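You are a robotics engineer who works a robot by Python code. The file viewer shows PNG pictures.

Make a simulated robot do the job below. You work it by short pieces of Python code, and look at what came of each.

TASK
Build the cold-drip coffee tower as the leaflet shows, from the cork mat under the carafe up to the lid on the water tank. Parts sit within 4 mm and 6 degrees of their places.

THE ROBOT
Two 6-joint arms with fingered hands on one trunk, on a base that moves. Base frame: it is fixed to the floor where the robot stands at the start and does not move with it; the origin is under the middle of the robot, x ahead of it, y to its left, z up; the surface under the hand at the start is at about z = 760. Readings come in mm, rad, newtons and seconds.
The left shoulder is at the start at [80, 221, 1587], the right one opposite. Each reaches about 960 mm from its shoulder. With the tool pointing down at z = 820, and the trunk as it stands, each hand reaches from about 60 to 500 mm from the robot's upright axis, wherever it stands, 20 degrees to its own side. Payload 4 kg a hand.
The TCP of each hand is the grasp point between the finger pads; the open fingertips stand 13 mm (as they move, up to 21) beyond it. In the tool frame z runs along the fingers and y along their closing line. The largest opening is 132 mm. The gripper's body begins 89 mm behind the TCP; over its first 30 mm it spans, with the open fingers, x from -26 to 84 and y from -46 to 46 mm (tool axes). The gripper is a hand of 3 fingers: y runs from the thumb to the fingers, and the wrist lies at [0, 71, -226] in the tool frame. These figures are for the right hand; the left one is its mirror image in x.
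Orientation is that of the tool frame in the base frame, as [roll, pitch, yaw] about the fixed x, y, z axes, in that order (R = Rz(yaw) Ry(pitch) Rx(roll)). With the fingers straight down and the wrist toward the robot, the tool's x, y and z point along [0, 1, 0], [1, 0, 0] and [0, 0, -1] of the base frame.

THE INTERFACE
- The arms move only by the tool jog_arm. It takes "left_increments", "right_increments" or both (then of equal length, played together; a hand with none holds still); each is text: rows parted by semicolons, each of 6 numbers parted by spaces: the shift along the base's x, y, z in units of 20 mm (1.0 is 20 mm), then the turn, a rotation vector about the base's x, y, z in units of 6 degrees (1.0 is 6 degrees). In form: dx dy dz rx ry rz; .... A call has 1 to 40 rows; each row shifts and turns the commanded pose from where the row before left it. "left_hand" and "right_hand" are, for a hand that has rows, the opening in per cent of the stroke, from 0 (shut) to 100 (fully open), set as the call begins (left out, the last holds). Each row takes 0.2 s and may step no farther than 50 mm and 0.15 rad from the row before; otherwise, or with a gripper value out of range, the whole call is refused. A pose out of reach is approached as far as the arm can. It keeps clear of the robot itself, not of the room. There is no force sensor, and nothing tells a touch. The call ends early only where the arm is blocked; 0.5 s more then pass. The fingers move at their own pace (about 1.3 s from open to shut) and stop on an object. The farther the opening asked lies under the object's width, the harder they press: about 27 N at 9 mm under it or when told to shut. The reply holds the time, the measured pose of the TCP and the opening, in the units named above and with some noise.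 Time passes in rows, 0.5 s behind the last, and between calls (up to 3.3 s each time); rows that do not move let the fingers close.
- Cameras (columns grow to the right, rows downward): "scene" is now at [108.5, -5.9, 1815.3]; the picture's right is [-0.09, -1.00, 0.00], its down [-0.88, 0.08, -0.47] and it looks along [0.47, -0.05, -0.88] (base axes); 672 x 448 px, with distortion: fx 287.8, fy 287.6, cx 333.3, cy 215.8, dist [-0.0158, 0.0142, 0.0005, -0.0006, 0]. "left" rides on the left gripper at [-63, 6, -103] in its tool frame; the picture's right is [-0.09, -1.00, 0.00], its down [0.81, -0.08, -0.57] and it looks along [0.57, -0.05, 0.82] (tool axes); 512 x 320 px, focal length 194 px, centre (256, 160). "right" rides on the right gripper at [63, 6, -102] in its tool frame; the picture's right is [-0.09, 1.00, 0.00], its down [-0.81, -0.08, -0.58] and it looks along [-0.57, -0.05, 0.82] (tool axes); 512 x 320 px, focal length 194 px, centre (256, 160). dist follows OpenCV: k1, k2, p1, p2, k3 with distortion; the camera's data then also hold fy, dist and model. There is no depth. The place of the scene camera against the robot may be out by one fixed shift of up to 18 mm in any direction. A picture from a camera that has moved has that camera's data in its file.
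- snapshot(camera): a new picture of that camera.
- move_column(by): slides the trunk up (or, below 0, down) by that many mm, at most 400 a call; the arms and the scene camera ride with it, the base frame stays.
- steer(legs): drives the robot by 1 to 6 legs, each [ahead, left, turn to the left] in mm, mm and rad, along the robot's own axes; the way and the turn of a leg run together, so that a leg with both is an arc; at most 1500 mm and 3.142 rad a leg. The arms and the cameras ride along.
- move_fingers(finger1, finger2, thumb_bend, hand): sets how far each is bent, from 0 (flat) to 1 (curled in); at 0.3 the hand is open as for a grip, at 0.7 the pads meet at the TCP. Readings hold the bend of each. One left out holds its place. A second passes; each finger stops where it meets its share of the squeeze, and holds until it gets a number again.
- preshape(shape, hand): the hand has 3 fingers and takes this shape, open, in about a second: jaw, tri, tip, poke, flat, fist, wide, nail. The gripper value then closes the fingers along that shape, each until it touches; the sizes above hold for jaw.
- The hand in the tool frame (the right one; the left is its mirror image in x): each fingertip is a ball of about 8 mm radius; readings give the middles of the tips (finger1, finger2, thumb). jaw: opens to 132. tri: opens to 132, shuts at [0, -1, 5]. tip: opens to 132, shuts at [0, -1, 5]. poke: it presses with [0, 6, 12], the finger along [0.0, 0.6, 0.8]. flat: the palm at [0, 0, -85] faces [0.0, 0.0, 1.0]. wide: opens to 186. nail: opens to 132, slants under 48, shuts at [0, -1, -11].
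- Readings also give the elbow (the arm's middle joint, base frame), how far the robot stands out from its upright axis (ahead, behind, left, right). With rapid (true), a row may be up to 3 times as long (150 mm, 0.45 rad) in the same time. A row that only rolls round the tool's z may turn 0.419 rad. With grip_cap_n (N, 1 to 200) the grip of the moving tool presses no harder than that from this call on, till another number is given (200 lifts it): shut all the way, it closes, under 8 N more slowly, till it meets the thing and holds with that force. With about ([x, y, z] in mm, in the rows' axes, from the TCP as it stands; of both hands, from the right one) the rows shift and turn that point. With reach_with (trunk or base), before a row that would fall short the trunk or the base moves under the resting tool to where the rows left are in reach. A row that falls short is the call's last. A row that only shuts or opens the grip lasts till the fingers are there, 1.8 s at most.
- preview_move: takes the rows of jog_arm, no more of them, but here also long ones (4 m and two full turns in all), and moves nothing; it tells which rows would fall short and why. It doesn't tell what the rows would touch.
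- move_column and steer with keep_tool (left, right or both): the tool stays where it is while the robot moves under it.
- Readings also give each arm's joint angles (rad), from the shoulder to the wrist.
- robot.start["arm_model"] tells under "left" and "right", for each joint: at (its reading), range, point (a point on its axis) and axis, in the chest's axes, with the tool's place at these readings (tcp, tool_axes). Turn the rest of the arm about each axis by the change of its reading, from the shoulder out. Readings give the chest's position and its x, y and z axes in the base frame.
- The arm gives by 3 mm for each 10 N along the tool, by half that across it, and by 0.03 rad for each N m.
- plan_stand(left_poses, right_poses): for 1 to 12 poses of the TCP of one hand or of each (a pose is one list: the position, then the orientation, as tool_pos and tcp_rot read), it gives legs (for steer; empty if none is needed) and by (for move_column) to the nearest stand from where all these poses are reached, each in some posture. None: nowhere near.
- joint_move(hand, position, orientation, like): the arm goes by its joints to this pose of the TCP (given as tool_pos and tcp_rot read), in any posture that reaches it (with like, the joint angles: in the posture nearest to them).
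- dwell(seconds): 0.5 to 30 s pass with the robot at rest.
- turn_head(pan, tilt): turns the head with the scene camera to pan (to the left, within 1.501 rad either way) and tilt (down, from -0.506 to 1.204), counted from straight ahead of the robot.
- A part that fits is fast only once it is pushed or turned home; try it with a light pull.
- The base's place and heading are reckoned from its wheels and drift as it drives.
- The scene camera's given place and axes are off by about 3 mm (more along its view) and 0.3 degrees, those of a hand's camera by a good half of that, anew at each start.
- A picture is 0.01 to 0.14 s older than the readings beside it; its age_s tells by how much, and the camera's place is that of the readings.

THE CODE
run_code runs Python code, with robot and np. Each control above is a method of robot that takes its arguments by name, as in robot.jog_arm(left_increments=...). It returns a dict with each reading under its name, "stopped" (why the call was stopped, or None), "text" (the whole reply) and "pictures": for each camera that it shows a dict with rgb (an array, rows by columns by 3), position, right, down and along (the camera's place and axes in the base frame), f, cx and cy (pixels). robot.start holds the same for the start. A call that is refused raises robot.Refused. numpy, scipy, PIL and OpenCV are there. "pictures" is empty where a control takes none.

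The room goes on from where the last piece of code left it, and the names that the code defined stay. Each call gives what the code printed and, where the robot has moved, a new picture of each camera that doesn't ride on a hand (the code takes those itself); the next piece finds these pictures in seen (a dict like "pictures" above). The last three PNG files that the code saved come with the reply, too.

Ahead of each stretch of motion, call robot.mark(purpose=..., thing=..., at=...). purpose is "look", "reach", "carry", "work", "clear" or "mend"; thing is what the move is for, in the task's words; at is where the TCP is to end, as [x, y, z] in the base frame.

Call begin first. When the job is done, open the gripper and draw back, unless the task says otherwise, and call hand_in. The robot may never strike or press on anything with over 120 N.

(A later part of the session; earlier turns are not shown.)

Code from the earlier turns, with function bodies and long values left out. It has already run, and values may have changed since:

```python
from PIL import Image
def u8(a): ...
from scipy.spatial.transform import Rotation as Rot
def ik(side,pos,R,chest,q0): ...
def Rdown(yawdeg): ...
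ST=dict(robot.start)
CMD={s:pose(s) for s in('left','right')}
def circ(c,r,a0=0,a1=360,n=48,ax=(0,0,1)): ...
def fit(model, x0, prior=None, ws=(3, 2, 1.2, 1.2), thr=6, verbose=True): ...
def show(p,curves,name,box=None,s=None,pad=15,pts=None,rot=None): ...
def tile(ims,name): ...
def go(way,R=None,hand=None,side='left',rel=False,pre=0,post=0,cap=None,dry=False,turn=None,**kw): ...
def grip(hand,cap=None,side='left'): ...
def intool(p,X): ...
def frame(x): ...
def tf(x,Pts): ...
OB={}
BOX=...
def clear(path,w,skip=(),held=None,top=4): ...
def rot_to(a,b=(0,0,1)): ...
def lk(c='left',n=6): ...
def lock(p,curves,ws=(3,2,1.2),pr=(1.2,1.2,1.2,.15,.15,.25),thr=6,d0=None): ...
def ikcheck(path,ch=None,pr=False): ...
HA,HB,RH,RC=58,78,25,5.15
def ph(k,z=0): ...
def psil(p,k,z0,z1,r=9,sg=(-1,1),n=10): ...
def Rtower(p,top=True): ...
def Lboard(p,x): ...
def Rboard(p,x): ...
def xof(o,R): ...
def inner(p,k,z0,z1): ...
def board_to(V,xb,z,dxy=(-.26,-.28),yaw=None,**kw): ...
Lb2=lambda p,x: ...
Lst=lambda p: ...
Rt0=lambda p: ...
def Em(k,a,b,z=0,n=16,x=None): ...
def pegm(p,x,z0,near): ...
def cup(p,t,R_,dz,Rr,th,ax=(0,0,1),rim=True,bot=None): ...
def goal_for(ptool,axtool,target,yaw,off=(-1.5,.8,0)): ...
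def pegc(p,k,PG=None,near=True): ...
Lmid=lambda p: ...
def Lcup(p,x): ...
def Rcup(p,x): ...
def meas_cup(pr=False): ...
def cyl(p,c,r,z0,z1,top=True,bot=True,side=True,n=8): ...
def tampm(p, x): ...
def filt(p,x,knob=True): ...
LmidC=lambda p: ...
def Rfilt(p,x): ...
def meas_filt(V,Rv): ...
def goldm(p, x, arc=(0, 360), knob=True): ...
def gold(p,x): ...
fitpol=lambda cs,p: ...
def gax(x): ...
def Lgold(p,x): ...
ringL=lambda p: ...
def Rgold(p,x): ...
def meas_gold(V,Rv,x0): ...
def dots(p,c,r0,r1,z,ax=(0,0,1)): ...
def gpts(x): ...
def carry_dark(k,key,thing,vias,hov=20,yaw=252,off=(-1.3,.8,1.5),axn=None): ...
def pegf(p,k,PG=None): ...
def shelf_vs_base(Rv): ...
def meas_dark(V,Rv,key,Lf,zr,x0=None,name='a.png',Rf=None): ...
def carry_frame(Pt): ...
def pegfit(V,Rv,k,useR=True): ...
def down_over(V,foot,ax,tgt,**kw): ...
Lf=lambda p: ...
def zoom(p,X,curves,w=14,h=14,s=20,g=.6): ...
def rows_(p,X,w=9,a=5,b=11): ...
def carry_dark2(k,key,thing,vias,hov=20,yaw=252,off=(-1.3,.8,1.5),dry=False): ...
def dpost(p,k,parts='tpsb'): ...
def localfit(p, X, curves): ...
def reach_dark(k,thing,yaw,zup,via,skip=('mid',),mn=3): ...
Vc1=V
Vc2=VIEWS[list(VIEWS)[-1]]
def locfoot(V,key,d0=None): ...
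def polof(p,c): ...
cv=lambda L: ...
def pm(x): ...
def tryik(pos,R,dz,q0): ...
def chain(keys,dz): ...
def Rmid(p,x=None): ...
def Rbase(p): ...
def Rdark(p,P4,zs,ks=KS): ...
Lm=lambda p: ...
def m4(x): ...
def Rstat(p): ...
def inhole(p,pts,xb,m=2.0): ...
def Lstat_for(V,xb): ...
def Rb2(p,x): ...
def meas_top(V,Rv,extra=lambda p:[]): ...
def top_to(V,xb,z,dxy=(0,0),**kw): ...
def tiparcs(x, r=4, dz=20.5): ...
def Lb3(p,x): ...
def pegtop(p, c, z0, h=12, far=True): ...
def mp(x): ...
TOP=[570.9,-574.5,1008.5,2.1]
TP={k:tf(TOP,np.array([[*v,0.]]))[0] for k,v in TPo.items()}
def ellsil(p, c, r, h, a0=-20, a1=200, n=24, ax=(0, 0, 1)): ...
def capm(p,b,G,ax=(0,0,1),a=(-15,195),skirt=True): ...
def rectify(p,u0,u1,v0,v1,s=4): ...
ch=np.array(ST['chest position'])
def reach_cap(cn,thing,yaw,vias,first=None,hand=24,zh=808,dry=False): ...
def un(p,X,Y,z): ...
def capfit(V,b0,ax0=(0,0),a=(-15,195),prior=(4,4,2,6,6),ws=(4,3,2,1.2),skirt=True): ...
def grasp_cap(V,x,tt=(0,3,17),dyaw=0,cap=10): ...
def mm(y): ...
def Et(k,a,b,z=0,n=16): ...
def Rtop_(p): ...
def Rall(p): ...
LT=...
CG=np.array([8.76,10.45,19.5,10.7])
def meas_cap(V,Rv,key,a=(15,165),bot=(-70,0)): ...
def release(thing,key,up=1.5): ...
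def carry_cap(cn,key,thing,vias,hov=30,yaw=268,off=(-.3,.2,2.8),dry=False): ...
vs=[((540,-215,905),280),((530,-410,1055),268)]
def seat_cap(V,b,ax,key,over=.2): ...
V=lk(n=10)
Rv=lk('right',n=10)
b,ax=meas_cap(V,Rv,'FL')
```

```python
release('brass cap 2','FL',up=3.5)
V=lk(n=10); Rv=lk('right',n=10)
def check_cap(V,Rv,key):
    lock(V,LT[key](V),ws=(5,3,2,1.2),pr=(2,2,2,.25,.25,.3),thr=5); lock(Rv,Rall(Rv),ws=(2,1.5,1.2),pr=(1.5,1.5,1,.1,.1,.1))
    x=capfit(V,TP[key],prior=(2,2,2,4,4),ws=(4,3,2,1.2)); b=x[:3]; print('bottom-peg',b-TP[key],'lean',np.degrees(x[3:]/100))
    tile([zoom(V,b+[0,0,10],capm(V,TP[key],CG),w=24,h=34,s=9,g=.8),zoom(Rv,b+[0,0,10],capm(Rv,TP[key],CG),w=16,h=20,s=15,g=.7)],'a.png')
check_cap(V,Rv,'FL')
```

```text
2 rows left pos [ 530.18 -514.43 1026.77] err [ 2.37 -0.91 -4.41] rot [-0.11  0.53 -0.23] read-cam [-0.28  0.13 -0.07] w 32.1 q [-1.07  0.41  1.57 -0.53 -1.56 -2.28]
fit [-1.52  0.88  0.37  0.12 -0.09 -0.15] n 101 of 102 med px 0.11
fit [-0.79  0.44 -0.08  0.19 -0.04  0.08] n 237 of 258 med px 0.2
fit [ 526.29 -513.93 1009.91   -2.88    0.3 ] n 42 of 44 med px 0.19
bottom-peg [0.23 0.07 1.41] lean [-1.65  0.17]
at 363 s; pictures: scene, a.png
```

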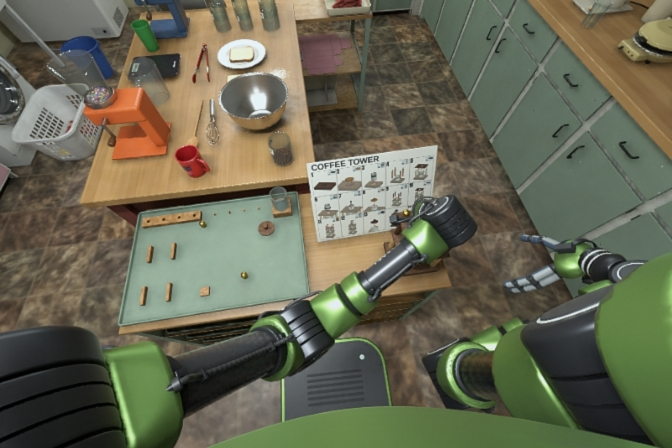

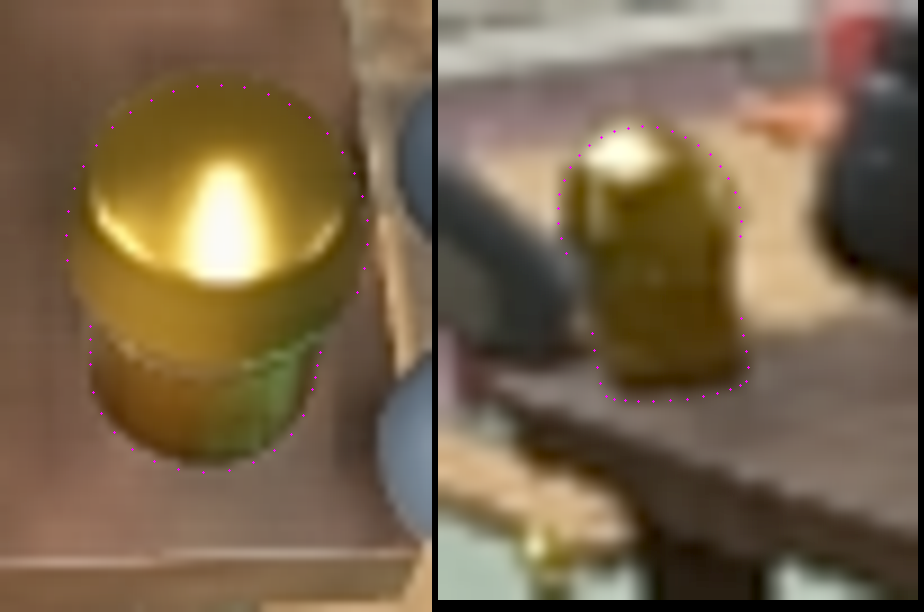

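```python
OB['cap2']=[(556,-6,11,767,797)]
vs=[((532,-410,1060),272),((552,-130,900),294)]
V,x=reach_cap('cap2','brass cap 3',300,vs,first=1058)
```

```text
rows 20 max err 0.0 at 7 min j4 1.59 min j6 -1.71 j7 -2.54..-2.28 max dq 0.13
clear [('cap2', 7.9, 18), ('cFL', 8.8, 0), ('dFL', 25.9, 0), ('top', 30.4, 0)]
20 rows left pos [557.15  -4.82 806.  ] err [-0.14 -1.12 -4.5 ] rot [-0.25  0.36 -0.33] read-cam [ 1.05  0.72 -1.1 ] w 32.1 q [ 0.06 -0.26  1.7  -0.38 -0.85 -2.52]
fit [557.39  -4.33 767.92] n 44 of 44 med px 0.21
in tool [-0.33 -0.74 38.07]
at 367 s; pictures: scene, a.png
```

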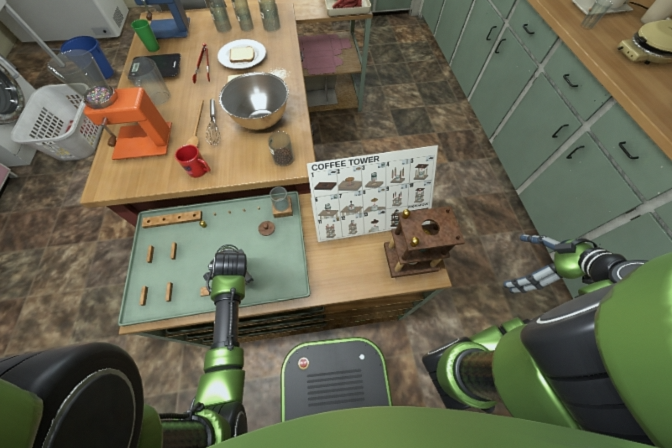

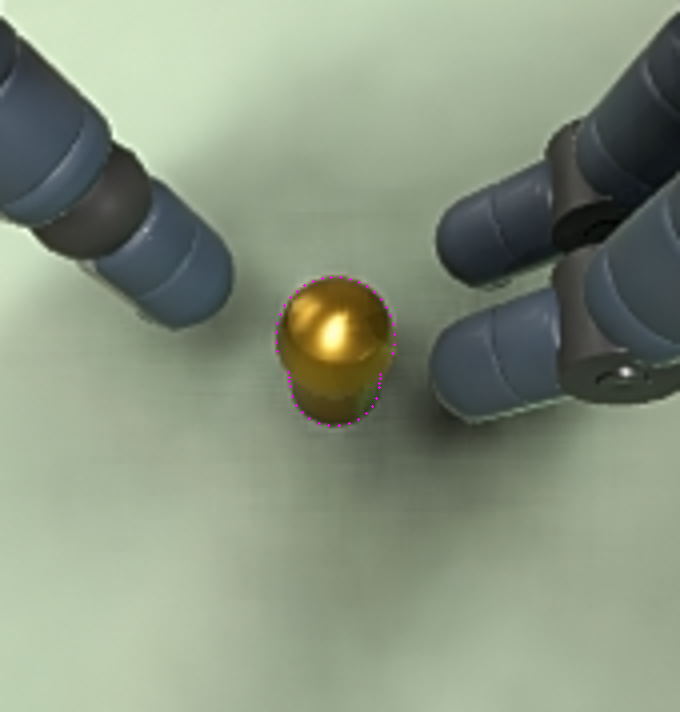

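```python
V,x=grasp_cap(V,x,tt=(-.3,2.2,16.6))
assert 7<ST['left_width']<13
CAPB=np.array([.5,1.0,15.2]); CAPAX=np.array([0,.05,-1.])
vs=[((560,-130,905),292),((572,-450,1068),270)]
carry_cap('cap2','BR','brass cap 3',vs,hov=21,yaw=262,off=(-.5,.8,3.5))
V=lk(n=10); Rv=lk('right',n=10)
Image.fromarray(u8(V['rgb'])[::-1,::-1]).resize((1536,960),Image.BICUBIC).save('b.png')
```

```text
d [  2.4    1.39 -21.5 ]
5 rows left pos [560.42  -1.91 784.54] err [ 0.73  0.4  -4.46] rot [-0.21  0.38 -0.44] read-cam [ 0.78 -0.19  0.96] w 32.1 q [ 0.07 -0.23  1.62 -0.4  -0.79 -2.5 ]
fit [557.65  -3.79 767.45] n 44 of 44 med px 0.11
before closing [ 0.27  3.21 17.12]
left pos [560.25  -1.95 784.18] err [ 0.55  0.36 -4.83] rot [-0.23  0.37 -0.44] read-cam [ 0.65 -0.25  0.92] w 11.1 q [ 0.07 -0.23  1.62 -0.4  -0.79 -2.49]
[[-12.3, 12.4, 5.1], [10.9, 14.2, 5.2], [0.1, -12.0, 2.7]]
fit [558.93  -4.15 766.64   0.21  -8.86] n 37 of 44 med px 0.11
in tool [ 1.26  2.1  17.55] ball [ 2.79  3.07 -1.95]
rows 23 max err 0.0 at 11 min j4 0.75 min j6 -1.69 j7 -2.55..-2.19 max dq 0.18
clear [('dBR', 12.5, 23), ('cBL', 16.2, 17), ('top', 24.5, 23), ('cFL', 30.5, 17)]
23 rows left pos [ 616.56 -633.77 1043.42] err [-0.03  0.9  -4.71] rot [-0.02  0.47 -0.39] read-cam [ 1.34 -0.93  0.48] w 10.3 q [-1.03  0.9   0.77 -0.51 -1.27 -2.19]
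at 376 s; pictures: scene, a.png, b.png
```

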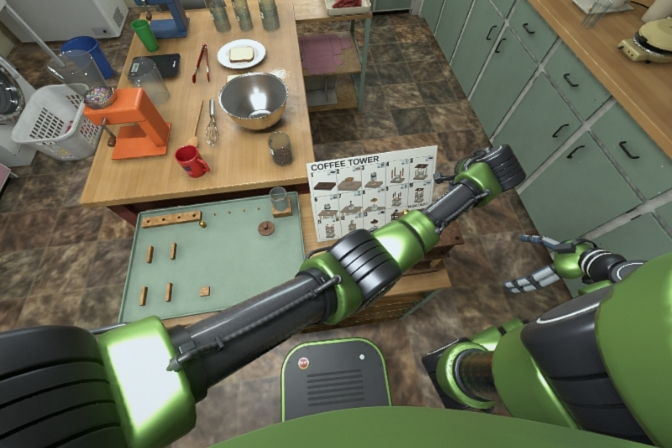

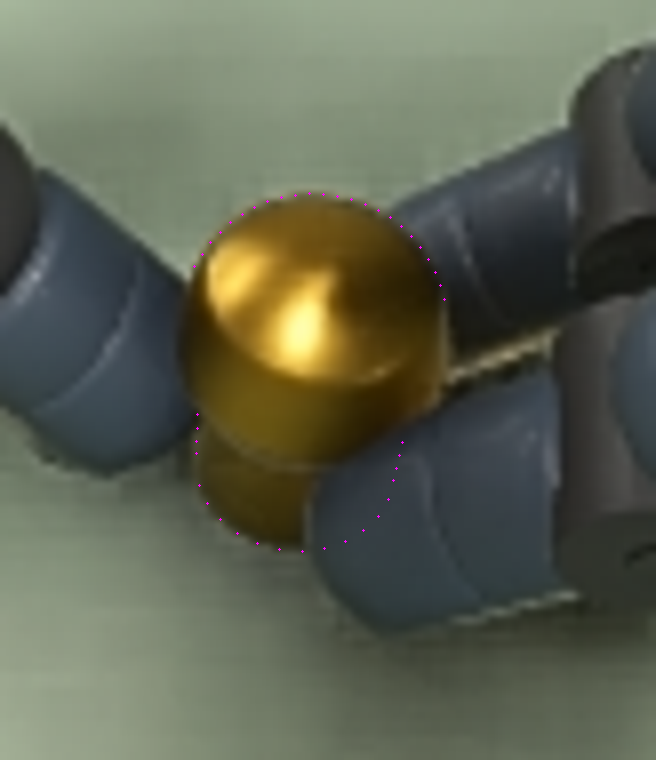

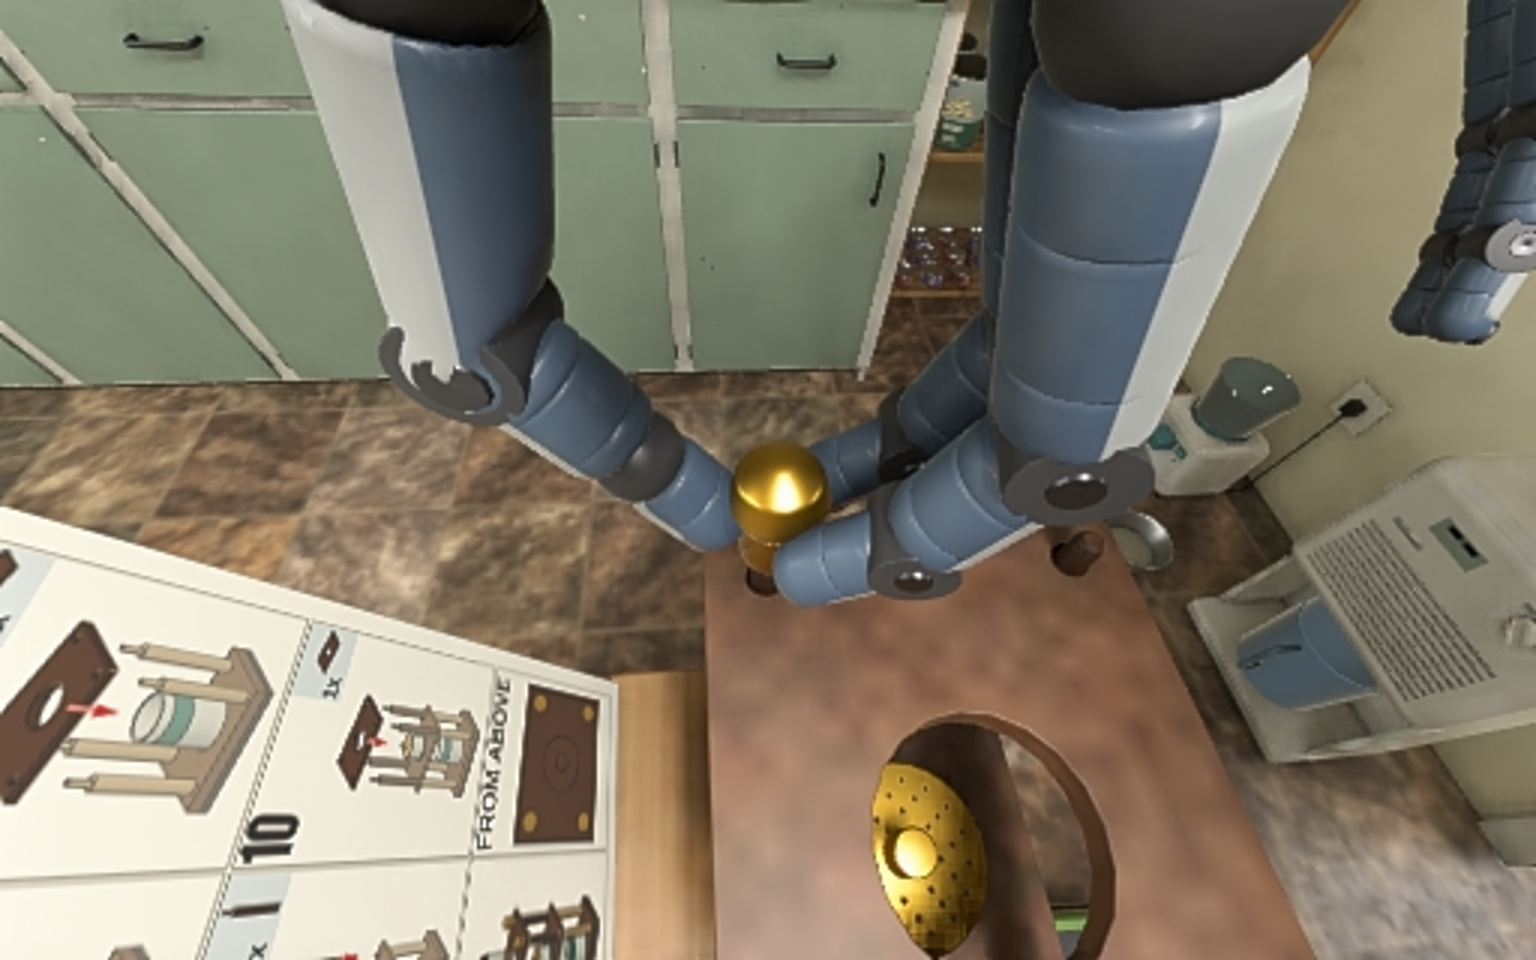

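```python
LT['BR']=lambda p:[Et('B',-.85,.15,n=24),Et('F',-.9,.15,n=24),tf(TOP,circ([0,0,0],RH,-250,60,40))]+pegtop(p,TP['FR'],TOP[2])
b,ax=meas_cap(V,Rv,'BR')
```

```text
fit [-0.15 -0.22  0.95  0.1   0.06 -0.06] n 97 of 104 med px 0.17
fit [-0.69  0.39 -0.    0.2  -0.02  0.11] n 235 of 258 med px 0.2
fit [ 614.08 -634.47 1028.86    2.57   -4.31] n 41 of 42 med px 0.19
bottom-peg [-1.19  1.25 20.36] tool [ 0.97  1.12 15.51] lean [ 1.47 -2.47]
at 376 s; pictures: a.png
```

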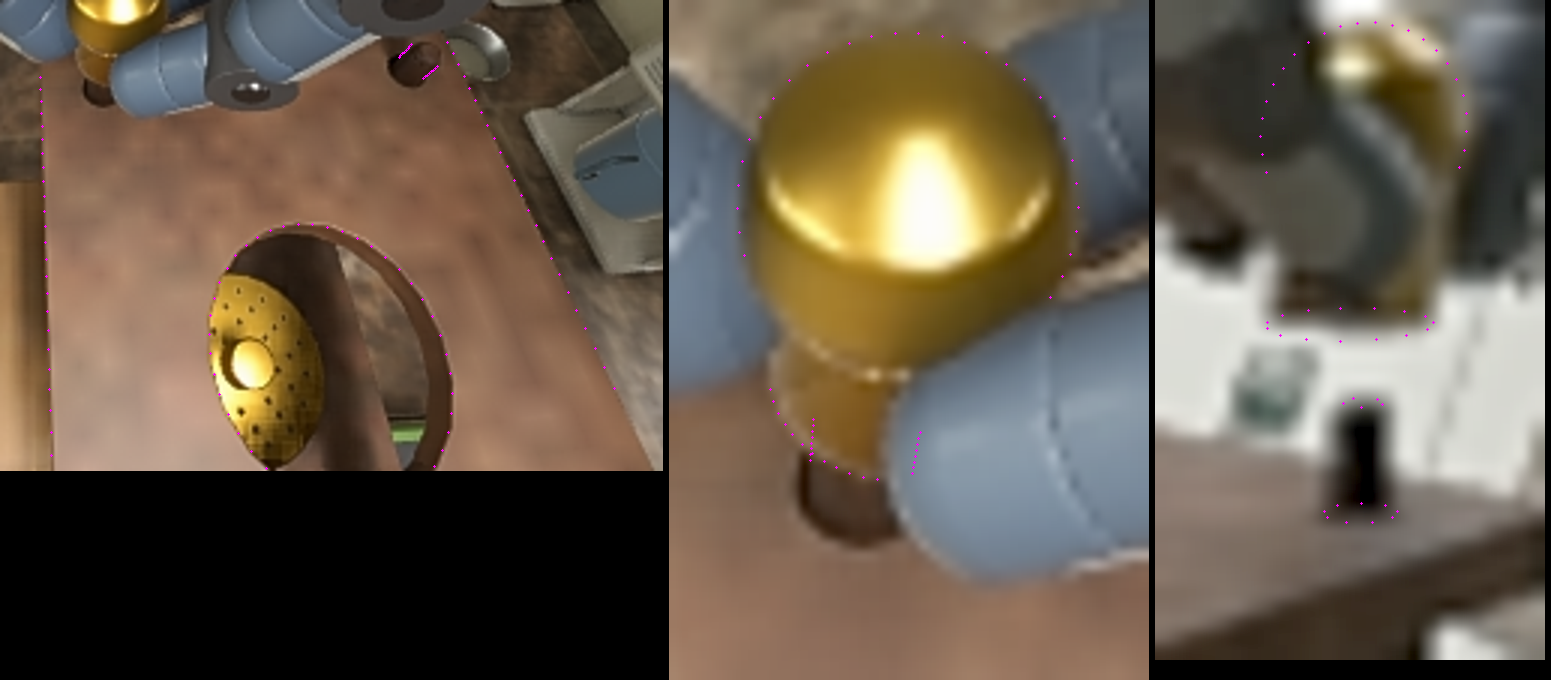

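```python
ax[1]*=.5
seat_cap(V,b,ax,'BR',over=.6)
V=lk(n=10); Rv=lk('right',n=10); b,ax=meas_cap(V,Rv,'BR')
```

```text
shift [  0.79  -0.92 -19.73] turn [-1.24 -1.47  0.  ]
7 rows left pos [ 616.36 -636.32 1022.48] err [-1.01 -0.74 -5.92] rot [ 0.25  0.4  -0.35] read-cam [2.14 0.52 1.82] w 10.3 q [-1.04  0.87  0.75 -0.54 -1.21 -2.15]
fit [ 0.95  1.67  2.7  -0.11 -0.06  0.01] n 86 of 104 med px 0.18
fit [-0.8   0.27 -0.31  0.25 -0.03  0.08] n 237 of 258 med px 0.21
fit [ 615.32 -635.32 1011.26    1.82   -0.08] n 42 of 42 med px 0.18
bottom-peg [0.05 0.4  2.76] tool [ 0.55  1.63 14.1 ] lean [ 1.04 -0.05]
at 378 s; pictures: scene, a.png
```

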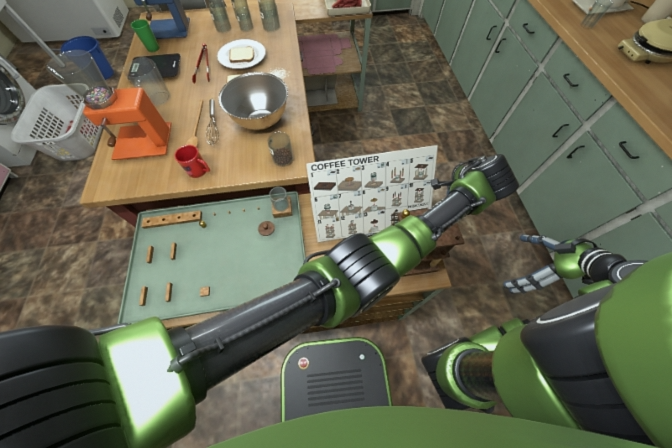

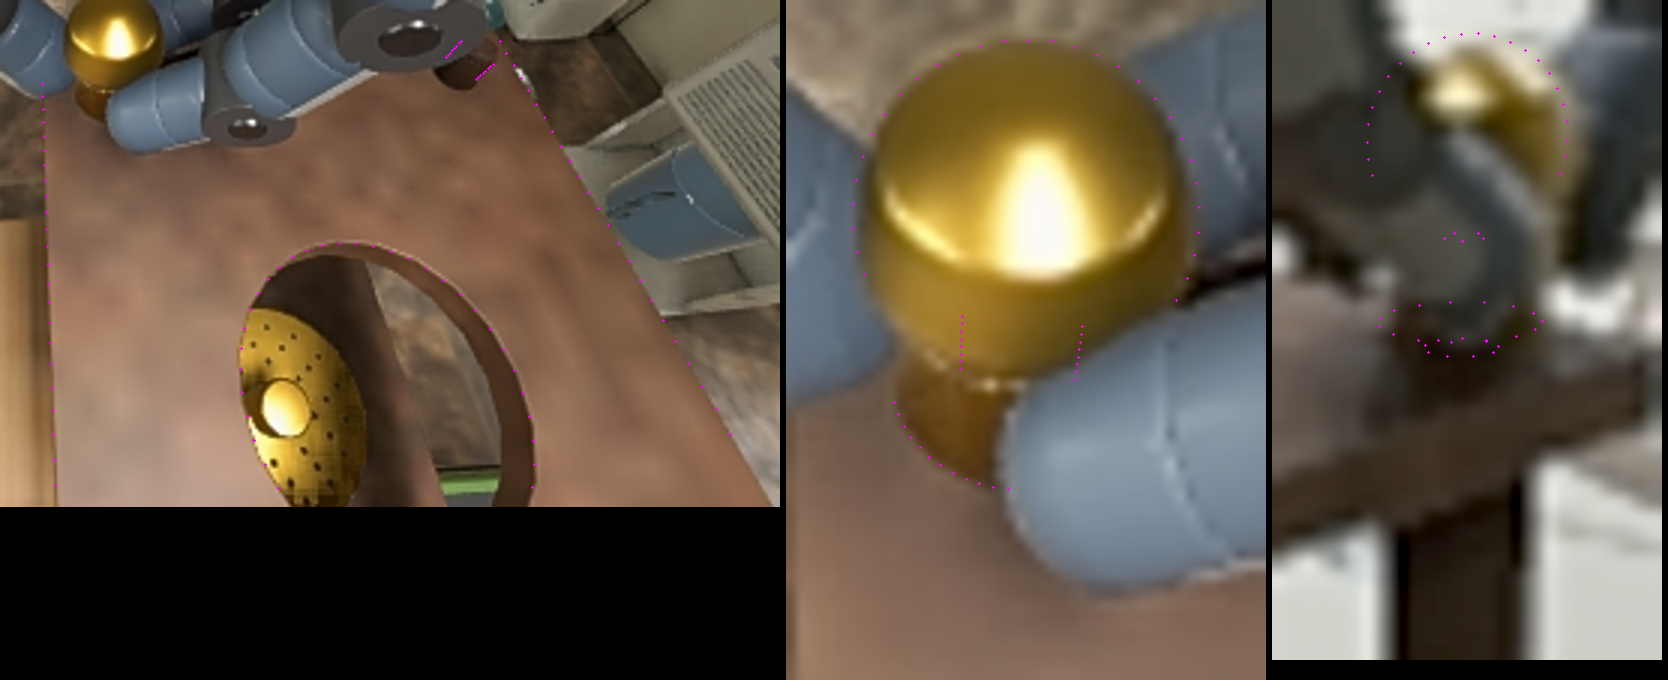

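```python
c=CMD['left'][0]; go([c+[0,0,-1.6]],rel=True,vmax=2,acc=2)
release('brass cap 3','BR',up=4)
V=lk(n=10); Rv=lk('right',n=10); check_cap(V,Rv,'BR')
OB['cap1']=[(765,156.3,11,767,797)]
vs=[((590,-540,1072),268),((660,-200,1010),290),((745,90,880),308)]
reach_cap('cap1','brass cap 4',312,vs,first=1060,dry=True)
```

```text
2 rows left pos [ 618.62 -635.55 1023.4 ] err [ 1.25  0.03 -3.4 ] rot [ 0.13  0.17 -0.3 ] read-cam [-0.92  0.35 -0.3 ] w 10.3 q [-1.04  0.88  0.74 -0.54 -1.2  -2.15]
2 rows left pos [ 618.85 -636.26 1026.56] err [ 1.47 -0.68 -4.25] rot [ 0.18  0.31 -0.32] read-cam [0.55 1.36 0.04] w 31.3 q [-1.04  0.88  0.75 -0.54 -1.21 -2.15]
fit [-0.64  1.31 -0.11 -0.1  -0.01 -0.11] n 87 of 104 med px 0.12
fit [-0.93  0.3  -0.32  0.25 -0.04  0.05] n 232 of 258 med px 0.2
fit [ 615.38 -635.11 1011.49    0.86    5.17] n 44 of 44 med px 0.16
bottom-peg [0.11 0.6  2.99] lean [0.49 2.96]
rows 26 max err 0.0 at 19 min j4 0.79 min j6 -1.63 j7 -2.60..-2.17 max dq 0.17
clear [('cap1', 7.6, 24), ('cBR', 9.9, 0), ('rack', 15.7, 24), ('cBL', 18.9, 5)]
at 380 s; pictures: scene, a.png
```

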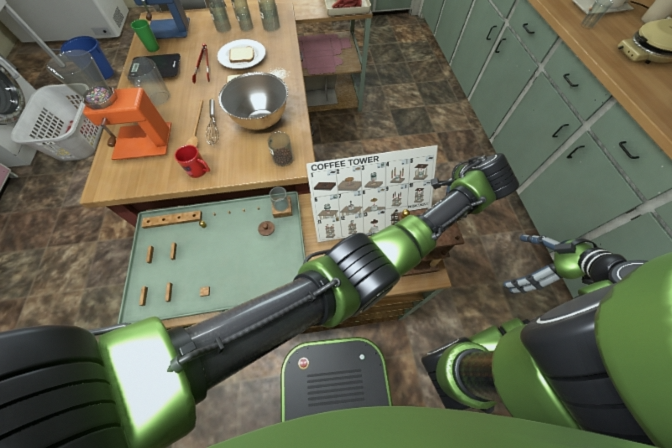

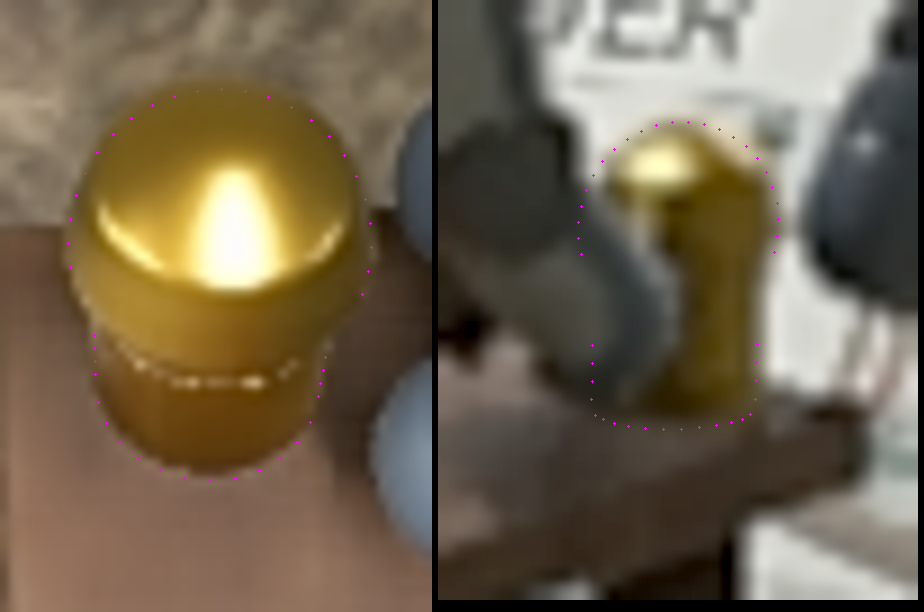

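```python
print(BOX['rack'])
for yaw in(300,305,312,320,330,345,360):
    R=Rdown(yaw); g=np.array([765,156.3,783.5])-R@[0,2.2,0]; print(yaw,end=' '); clear([(g,R),(g,R)],32,skip=('cap1',),top=2)
for v in(Vc1,Vc2):
    o,Rb_=frame(BOX['rack'][0]); h=np.array(BOX['rack'][1])
cs=[o+np.array([[sx*h[0],t*h[1],h[2]] for t in np.linspace(-1,0,40)])@Rb_.T for sx in(-1,1)]+[o+np.array([[t*h[0],-h[1],h[2]] for t in np.linspace(-1,1,14)])@Rb_.T]
Image.fromarray(zoom(Vc1,np.array([775,175,785.]),cs,w=70,h=60,s=6,g=1)).save('a.png')
```

```text
([800.5, 274, 775, 3.3], [15, 102, 8.5])
300 clear [('rack', -7.7, 1), ('table', 38.7, 0)]
305 clear [('rack', -6.5, 0), ('table', 41.4, 1)]
312 clear [('rack', -5.0, 0), ('table', 45.7, 0)]
320 clear [('rack', -3.1, 1), ('table', 51.6, 1)]
330 clear [('rack', 0.8, 0), ('table', 60.1, 1)]
345 clear [('rack', 8.1, 0), ('table', 74.6, 1)]
360 clear [('rack', 16.6, 1), ('table', 78.3, 1)]
at 380 s; pictures: a.png
```

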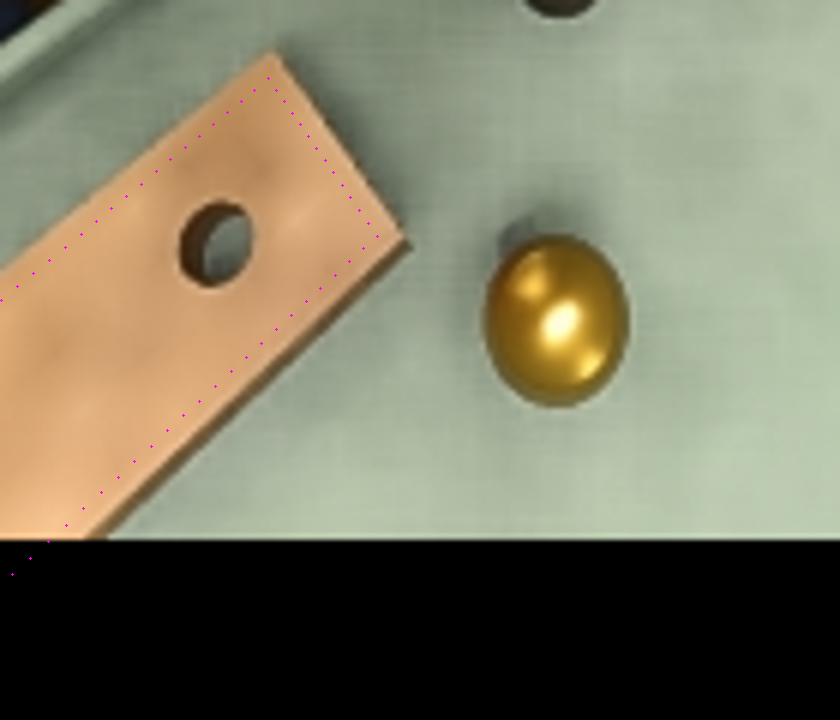

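```python
BOX['rack']=([800.3,273,775,3.3],[17.5,104,8.5])
vs=[((590,-540,1072),268),((660,-200,1010),303),((745,90,880),344)]
for yaw in(355,):
    R=Rdown(yaw); g=np.array([765,156.3,783.5])-R@[0,2.2,0]; clear([(g,R),(g,R)],32,skip=('cap1',),top=2); print(ik('left',g,R,ch,np.array([.3,.6,0,.5,-.7,-1,-1.5])))
V,x=reach_cap('cap1','brass cap 4',355,vs,first=1060)
```

```text
clear [('rack', 11.0, 0), ('table', 79.6, 1)]
(array([ 0.27,  0.76,  0.  ,  0.21, -0.88, -0.88, -1.37]), np.float64(10.635558735517456))
rows 27 max err 0.0 at 19 min j4 0.40 min j6 -1.66 j7 -2.31..-1.51 max dq 0.17
clear [('cap1', 6.8, 25), ('cBR', 9.4, 0), ('cBL', 19.4, 5), ('rack', 23.4, 25)]
27 rows left pos [765.31 160.67 806.57] err [ 1.35  0.58 -3.93] rot [-0.33 -0.24 -0.42] read-cam [ 0.69 -1.07 -0.87] w 31.3 q [ 0.27  0.66  0.47 -0.78 -1.01 -1.54]
fit [765.06 157.25 770.12] n 44 of 44 med px 0.1
in tool [-0.1   3.23 36.47]
at 387 s; pictures: scene, a.png
```

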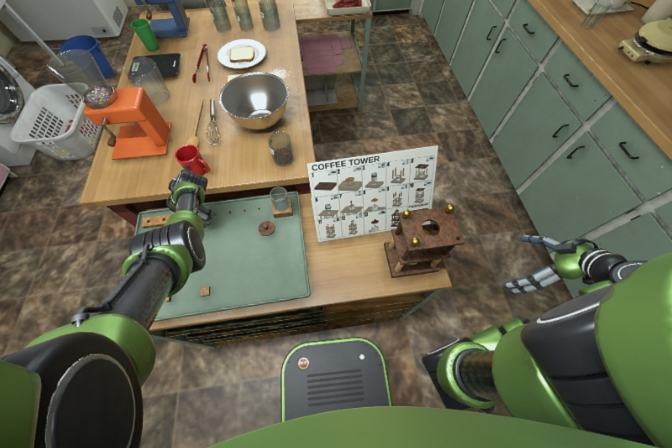

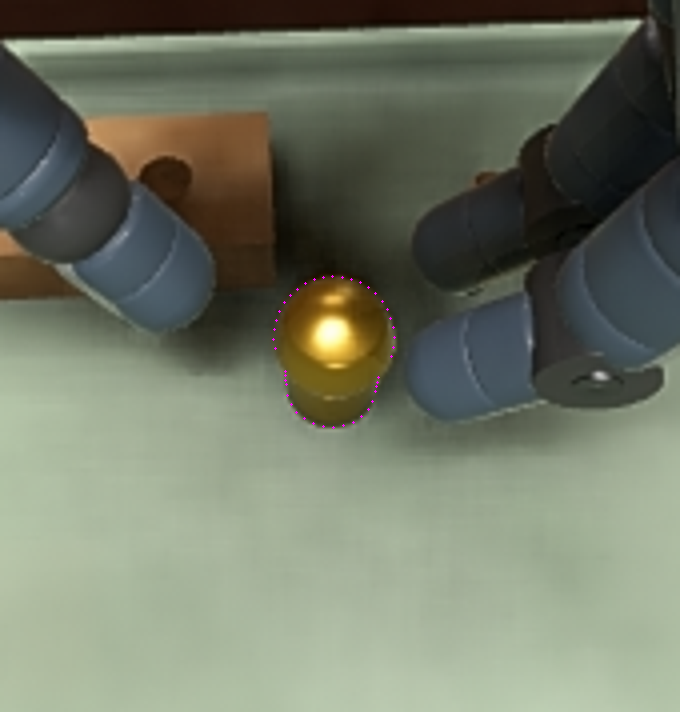

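```python
x=fit(lambda y:[(V,c) for c in capm(V,[y[0],y[1],768.3],CG)],x[:2],ws=(2,1.2),thr=5); x=np.r_[x,768.3]; print(intool(V,x))
c,Rc=CMD['left']; d=x-V['tR']@np.array([-.3,2.2,16.6])-V['tcp']; print(d)
path=go([c+[d[0],d[1],d[2]*.35],c+d],Rc,rel=True,vmax=10,acc=4,dry=True); ikcheck(path,pr=True)
```

```text
fit [766.01 157.12] n 44 of 44 med px 0.29
[ 0.85  3.26 38.29]
[  1.13  -1.29 -21.68]
5 rows left hand would fall short: row 3, 4 (row 3: the arm is stretched; short by 6.0 mm and 0.0 rad; the last pose is in reach with the trunk moved by -100.0 mm; with reach_with the robot looks for a place from which the rows are in reach)
left fingertips at the last pose, as now bent (base frame): [[752.0, 137.0, 780.0], [776.0, 134.0, 780.0], [769.0, 183.0, 781.0]]
[764.26 159.75 808.28] [ 0.26  0.68  0.44 -0.79 -1.01 -1.52] 0.0
[764.72 159.23 803.22] [ 0.26  0.73  0.33 -0.82 -0.97 -1.46] 0.0
[765.02 158.89 796.2 ] [ 0.26  0.77  0.21 -0.86 -0.91 -1.39] 2.6
[765.09 158.8  791.09] [ 0.26  0.77  0.21 -0.87 -0.9  -1.38] 5.1
[765.09 158.8  788.82] [ 0.26  0.76  0.21 -0.87 -0.9  -1.38] 6.3
rows 5 max err 6.3 at 4 min j4 0.21 min j6 -1.01 j7 -1.52..-1.38 max dq 0.12
at 387 s; pictures: scene
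```

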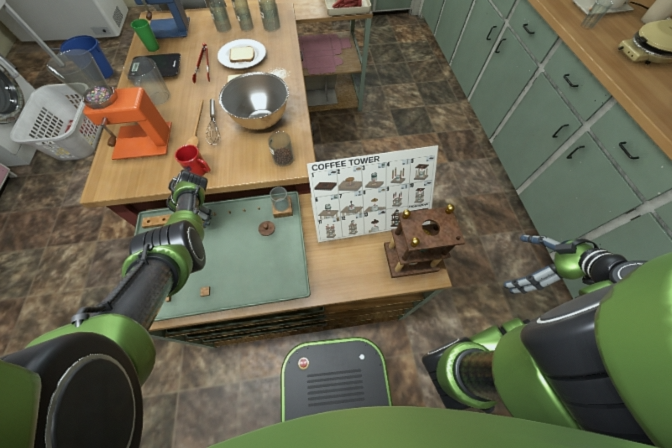

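```python
for tl in(-4,4):
    D=Rot.from_rotvec(np.radians([0,tl,0])).as_matrix()
    d=x-D@V['tR']@np.array([-.3,2.2,16.4])-V['tcp']; print(tl,d)
    path=go([c+[d[0],d[1],d[2]*.35],c+d],D@Rc,rel=True,vmax=10,acc=4,rspan=(0,.7),dry=True); ikcheck(path,pr=True)
```

```text
-4 [ -0.01  -1.29 -21.89]
5 rows every row is in reach
left fingertips at the last pose, as now bent (base frame): [[752.0, 137.0, 779.0], [775.0, 134.0, 780.0], [768.0, 183.0, 781.0]]
[763.96 159.75 808.26] [ 0.26  0.66  0.47 -0.79 -1.01 -1.53] 0.0
[763.95 159.23 803.19] [ 0.27  0.64  0.49 -0.79 -0.99 -1.51] 0.0
[763.95 158.88 795.97] [ 0.27  0.62  0.51 -0.8  -0.96 -1.48] 0.0
[763.95 158.8  790.87] [ 0.27  0.64  0.44 -0.82 -0.93 -1.44] 0.0
[763.95 158.8  788.61] [ 0.27  0.66  0.41 -0.84 -0.92 -1.42] 0.0
rows 5 max err 0.0 at 1 min j4 0.41 min j6 -1.01 j7 -1.53..-1.42 max dq 0.06
4 [  2.28  -1.29 -21.95]
5 rows left hand would fall short: row 2, 3, 4 (row 2: the arm is stretched; short by 4.0 mm and 0.017 rad; the last pose is in reach with the trunk moved by -150.0 mm; with reach_with the robot looks for a place from which the rows are in reach)
left fingertips at the last pose, as now bent (base frame): [[753.0, 137.0, 780.0], [777.0, 134.0, 779.0], [769.0, 183.0, 780.0]]
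[764.59 159.73 808.14] [ 0.26  0.7   0.39 -0.8  -1.   -1.51] 0.0
[765.49 159.22 803.02] [ 0.26  0.79  0.21 -0.85 -0.94 -1.43] 3.9
[766.05 158.9  796.64] [ 0.26  0.78  0.21 -0.85 -0.94 -1.44] 11.2
[766.23 158.8  791.02] [ 0.26  0.77  0.21 -0.86 -0.93 -1.43] 14.5
[766.24 158.8  788.55] [ 0.26  0.77  0.21 -0.86 -0.93 -1.42] 15.7
rows 5 max err 15.7 at 4 min j4 0.21 min j6 -1.00 j7 -1.51..-1.42 max dq 0.18
at 387 s; pictures: scene
```

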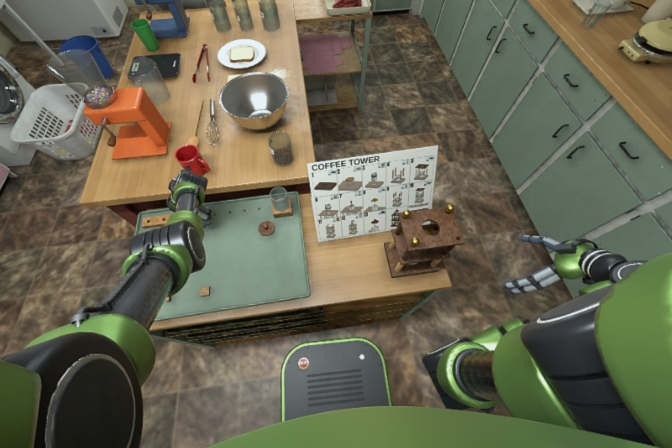

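```python
D=Rot.from_rotvec(np.radians([0,-3.3,0])).as_matrix(); tt=np.array([-.8,2.2,16.5])
d=x-D@V['tR']@tt-V['tcp']
go([c+[d[0],d[1],d[2]*.35],c+d],D@Rc,rel=True,vmax=10,acc=4,rspan=(0,.7))
V=lk(n=6); x=fit(lambda y:[(V,c) for c in capm(V,y,CG)],V['tcp']+V['tR']@tt,prior=[4,4,1],ws=(4,3,2,1.2),thr=4); it=intool(V,x); print('before closing',it)
assert abs(it[0])<2.5 and abs(it[1]-2.2)<3 and 14<it[2]<19.5
grip(0,cap=10)
V=lk(n=8); x=capfit(V,V['tcp']+V['tR']@np.array([0,3,17.]),a=(20,160)); print('in tool',intool(V,x[:3]),'ball',intool(V,x[:3]+np.array([x[3]/100,x[4]/100,1])*CG[2]))
show(V,[m[1] for m in fit.last[0]],'a.png',pad=25,s=8)
vs=[((735,80,885),342),((620,-200,1015),300),((568,-480,1074),268)]
carry_cap('cap1','FR','brass cap 4',vs,hov=21,yaw=262,off=(-.5,.3,3.5),dry=True)
```

```text
5 rows left pos [766.45 157.74 784.29] err [ 1.8  -1.01 -4.46] rot [-0.26 -0.08 -0.2 ] read-cam [-0.15  0.96  0.61] w 31.3 q [ 0.27  0.72  0.29 -0.86 -0.88 -1.38]
fit [765.76 156.59 769.  ] n 43 of 44 med px 0.11
before closing [-1.48  1.21 15.23]
left pos [766.42 157.72 784.27] err [ 1.78 -1.03 -4.47] rot [-0.24 -0.07 -0.23] read-cam [-0.12  0.88  0.63] w 10.2 q [ 0.27  0.72  0.29 -0.86 -0.88 -1.38]
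[[-12.4, 12.5, 5.0], [12.1, 10.9, 5.0], [0.2, -13.1, 2.1]]
fit [766.45 156.82 768.42   2.02  -6.36] n 38 of 44 med px 0.14
in tool [-0.82  0.91 15.83] ball [ 0.83  2.09 -3.6 ]
rows 27 max err 0.0 at 13 min j4 0.44 min j6 -1.71 j7 -2.39..-1.46 max dq 0.17
clear [('dFR', 12.5, 27), ('rack', 14.2, 0), ('cFL', 23.0, 22), ('top', 24.5, 27)]
at 390 s; pictures: scene, a.png
```

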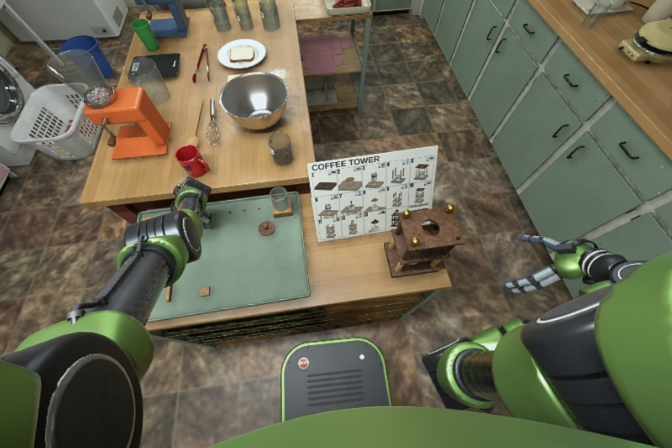

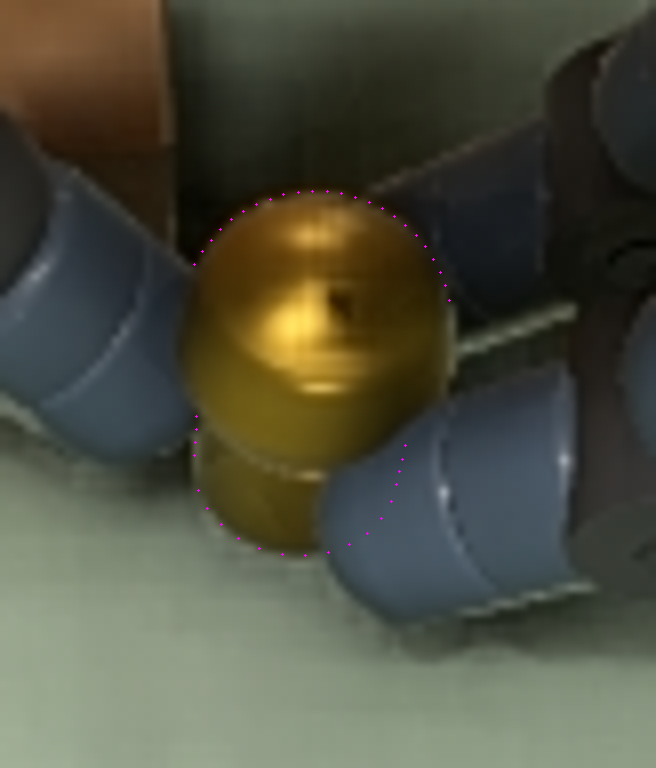

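```python
CAPB=np.array([-.2,.8,15.0])
carry_cap('cap1','FR','brass cap 4',vs,hov=21,yaw=262,off=(-.3,.3,3.5))
V=lk(n=10); Rv=lk('right',n=10)
LT['FR']=lambda p:[Et('F',-.72,.2,n=24),Et('B',-.6,.05,n=18),tf(TOP,circ([0,0,0],RH,-220,40,40)),Et('R',.1,.45,n=6)]
b,ax=meas_cap(V,Rv,'FR')
Image.fromarray(u8(V['rgb'])[::-1,::-1]).resize((1024,640),Image.BICUBIC).save('b.png')
```

```text
rows 27 max err 0.0 at 13 min j4 0.44 min j6 -1.71 j7 -2.39..-1.46 max dq 0.17
clear [('dFR', 12.5, 27), ('rack', 14.2, 0), ('cFL', 23.0, 22), ('top', 24.5, 27)]
27 rows left pos [ 533.2  -638.38 1043.49] err [ 1.1  -0.36 -4.45] rot [-0.1   0.37  0.03] read-cam [0.6  0.48 0.11] w 10.1 q [-1.15  0.75  1.04 -0.54 -1.44 -2.15]
fit [-1.26 -0.04  0.26  0.26 -0.17 -0.04] n 75 of 88 med px 0.18
fit [-0.94  0.54 -0.03  0.2  -0.02  0.04] n 235 of 258 med px 0.2
fit [ 531.25 -636.67 1029.02   -3.01   -4.5 ] n 42 of 42 med px 0.17
bottom-peg [ 0.35  1.24 20.52] tool [-1.09  0.35 14.47] lean [-1.73 -2.58]
at 397 s; pictures: scene, a.png, b.png
```

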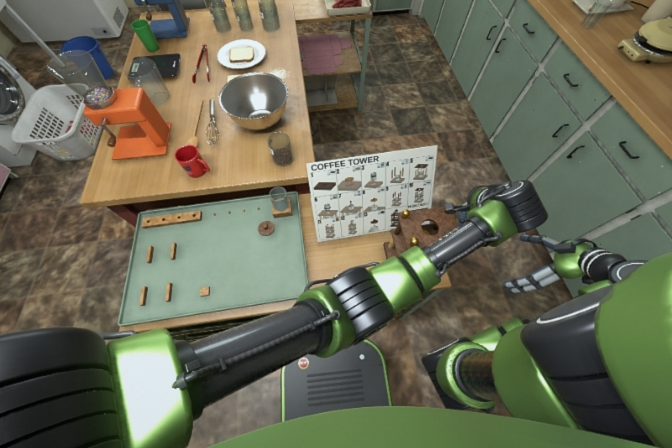

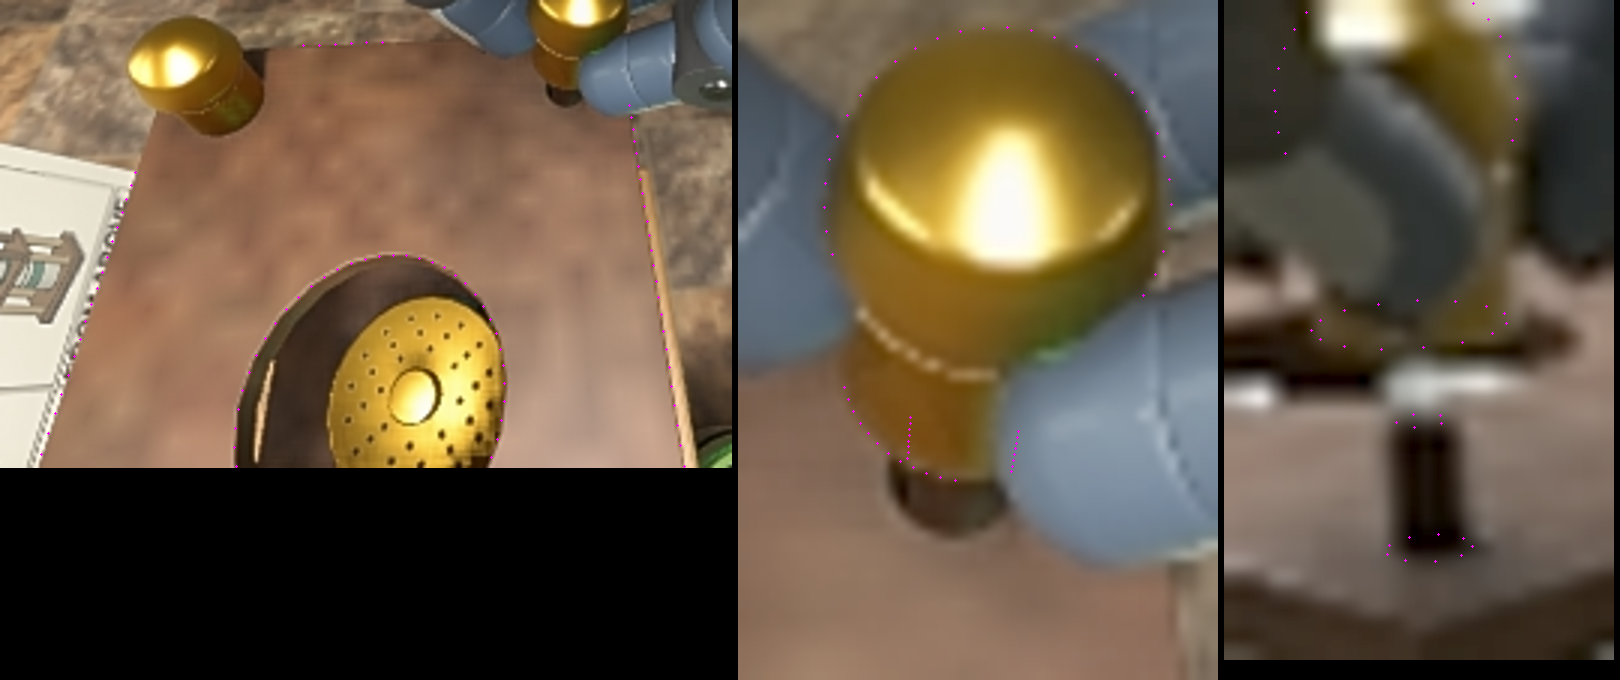

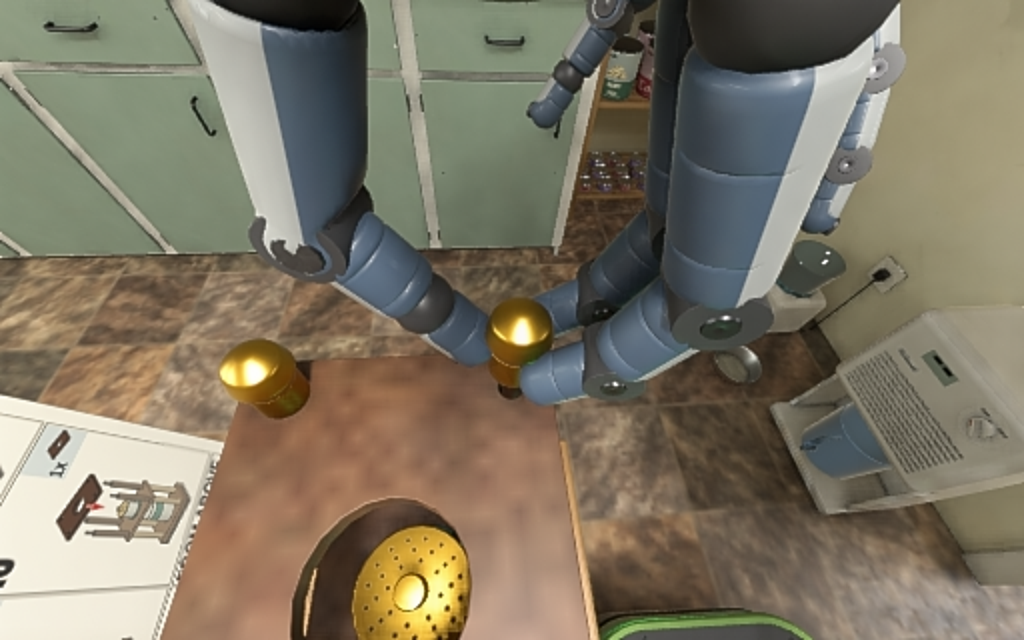

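```python
ax[1]*=.5; b[1]-=.3
seat_cap(V,b,ax,'FR',over=.2)
V=lk(n=10); Rv=lk('right',n=10); b,ax=meas_cap(V,Rv,'FR')
```

```text
shift [  0.08  -0.61 -20.34] turn [-1.29  1.72  0.  ]
7 rows left pos [ 532.49 -637.94 1023.96] err [ 0.31  0.69 -3.65] rot [0.04 0.28 0.03] read-cam [0.11 0.34 0.24] w 8.2 q [-1.14  0.74  1.01 -0.5  -1.39 -2.13]
fit [-0.92  0.51  0.87  0.08  0.02 -0.21] n 76 of 88 med px 0.2
fit [-0.7   0.05 -0.36  0.26 -0.03  0.09] n 216 of 258 med px 0.19
fit [ 530.33 -636.69 1010.38    3.81    0.6 ] n 39 of 42 med px 0.12
bottom-peg [-0.57  1.22  1.88] tool [-0.78 -0.15 14.38] lean [2.18 0.35]
at 398 s; pictures: scene, a.png
```

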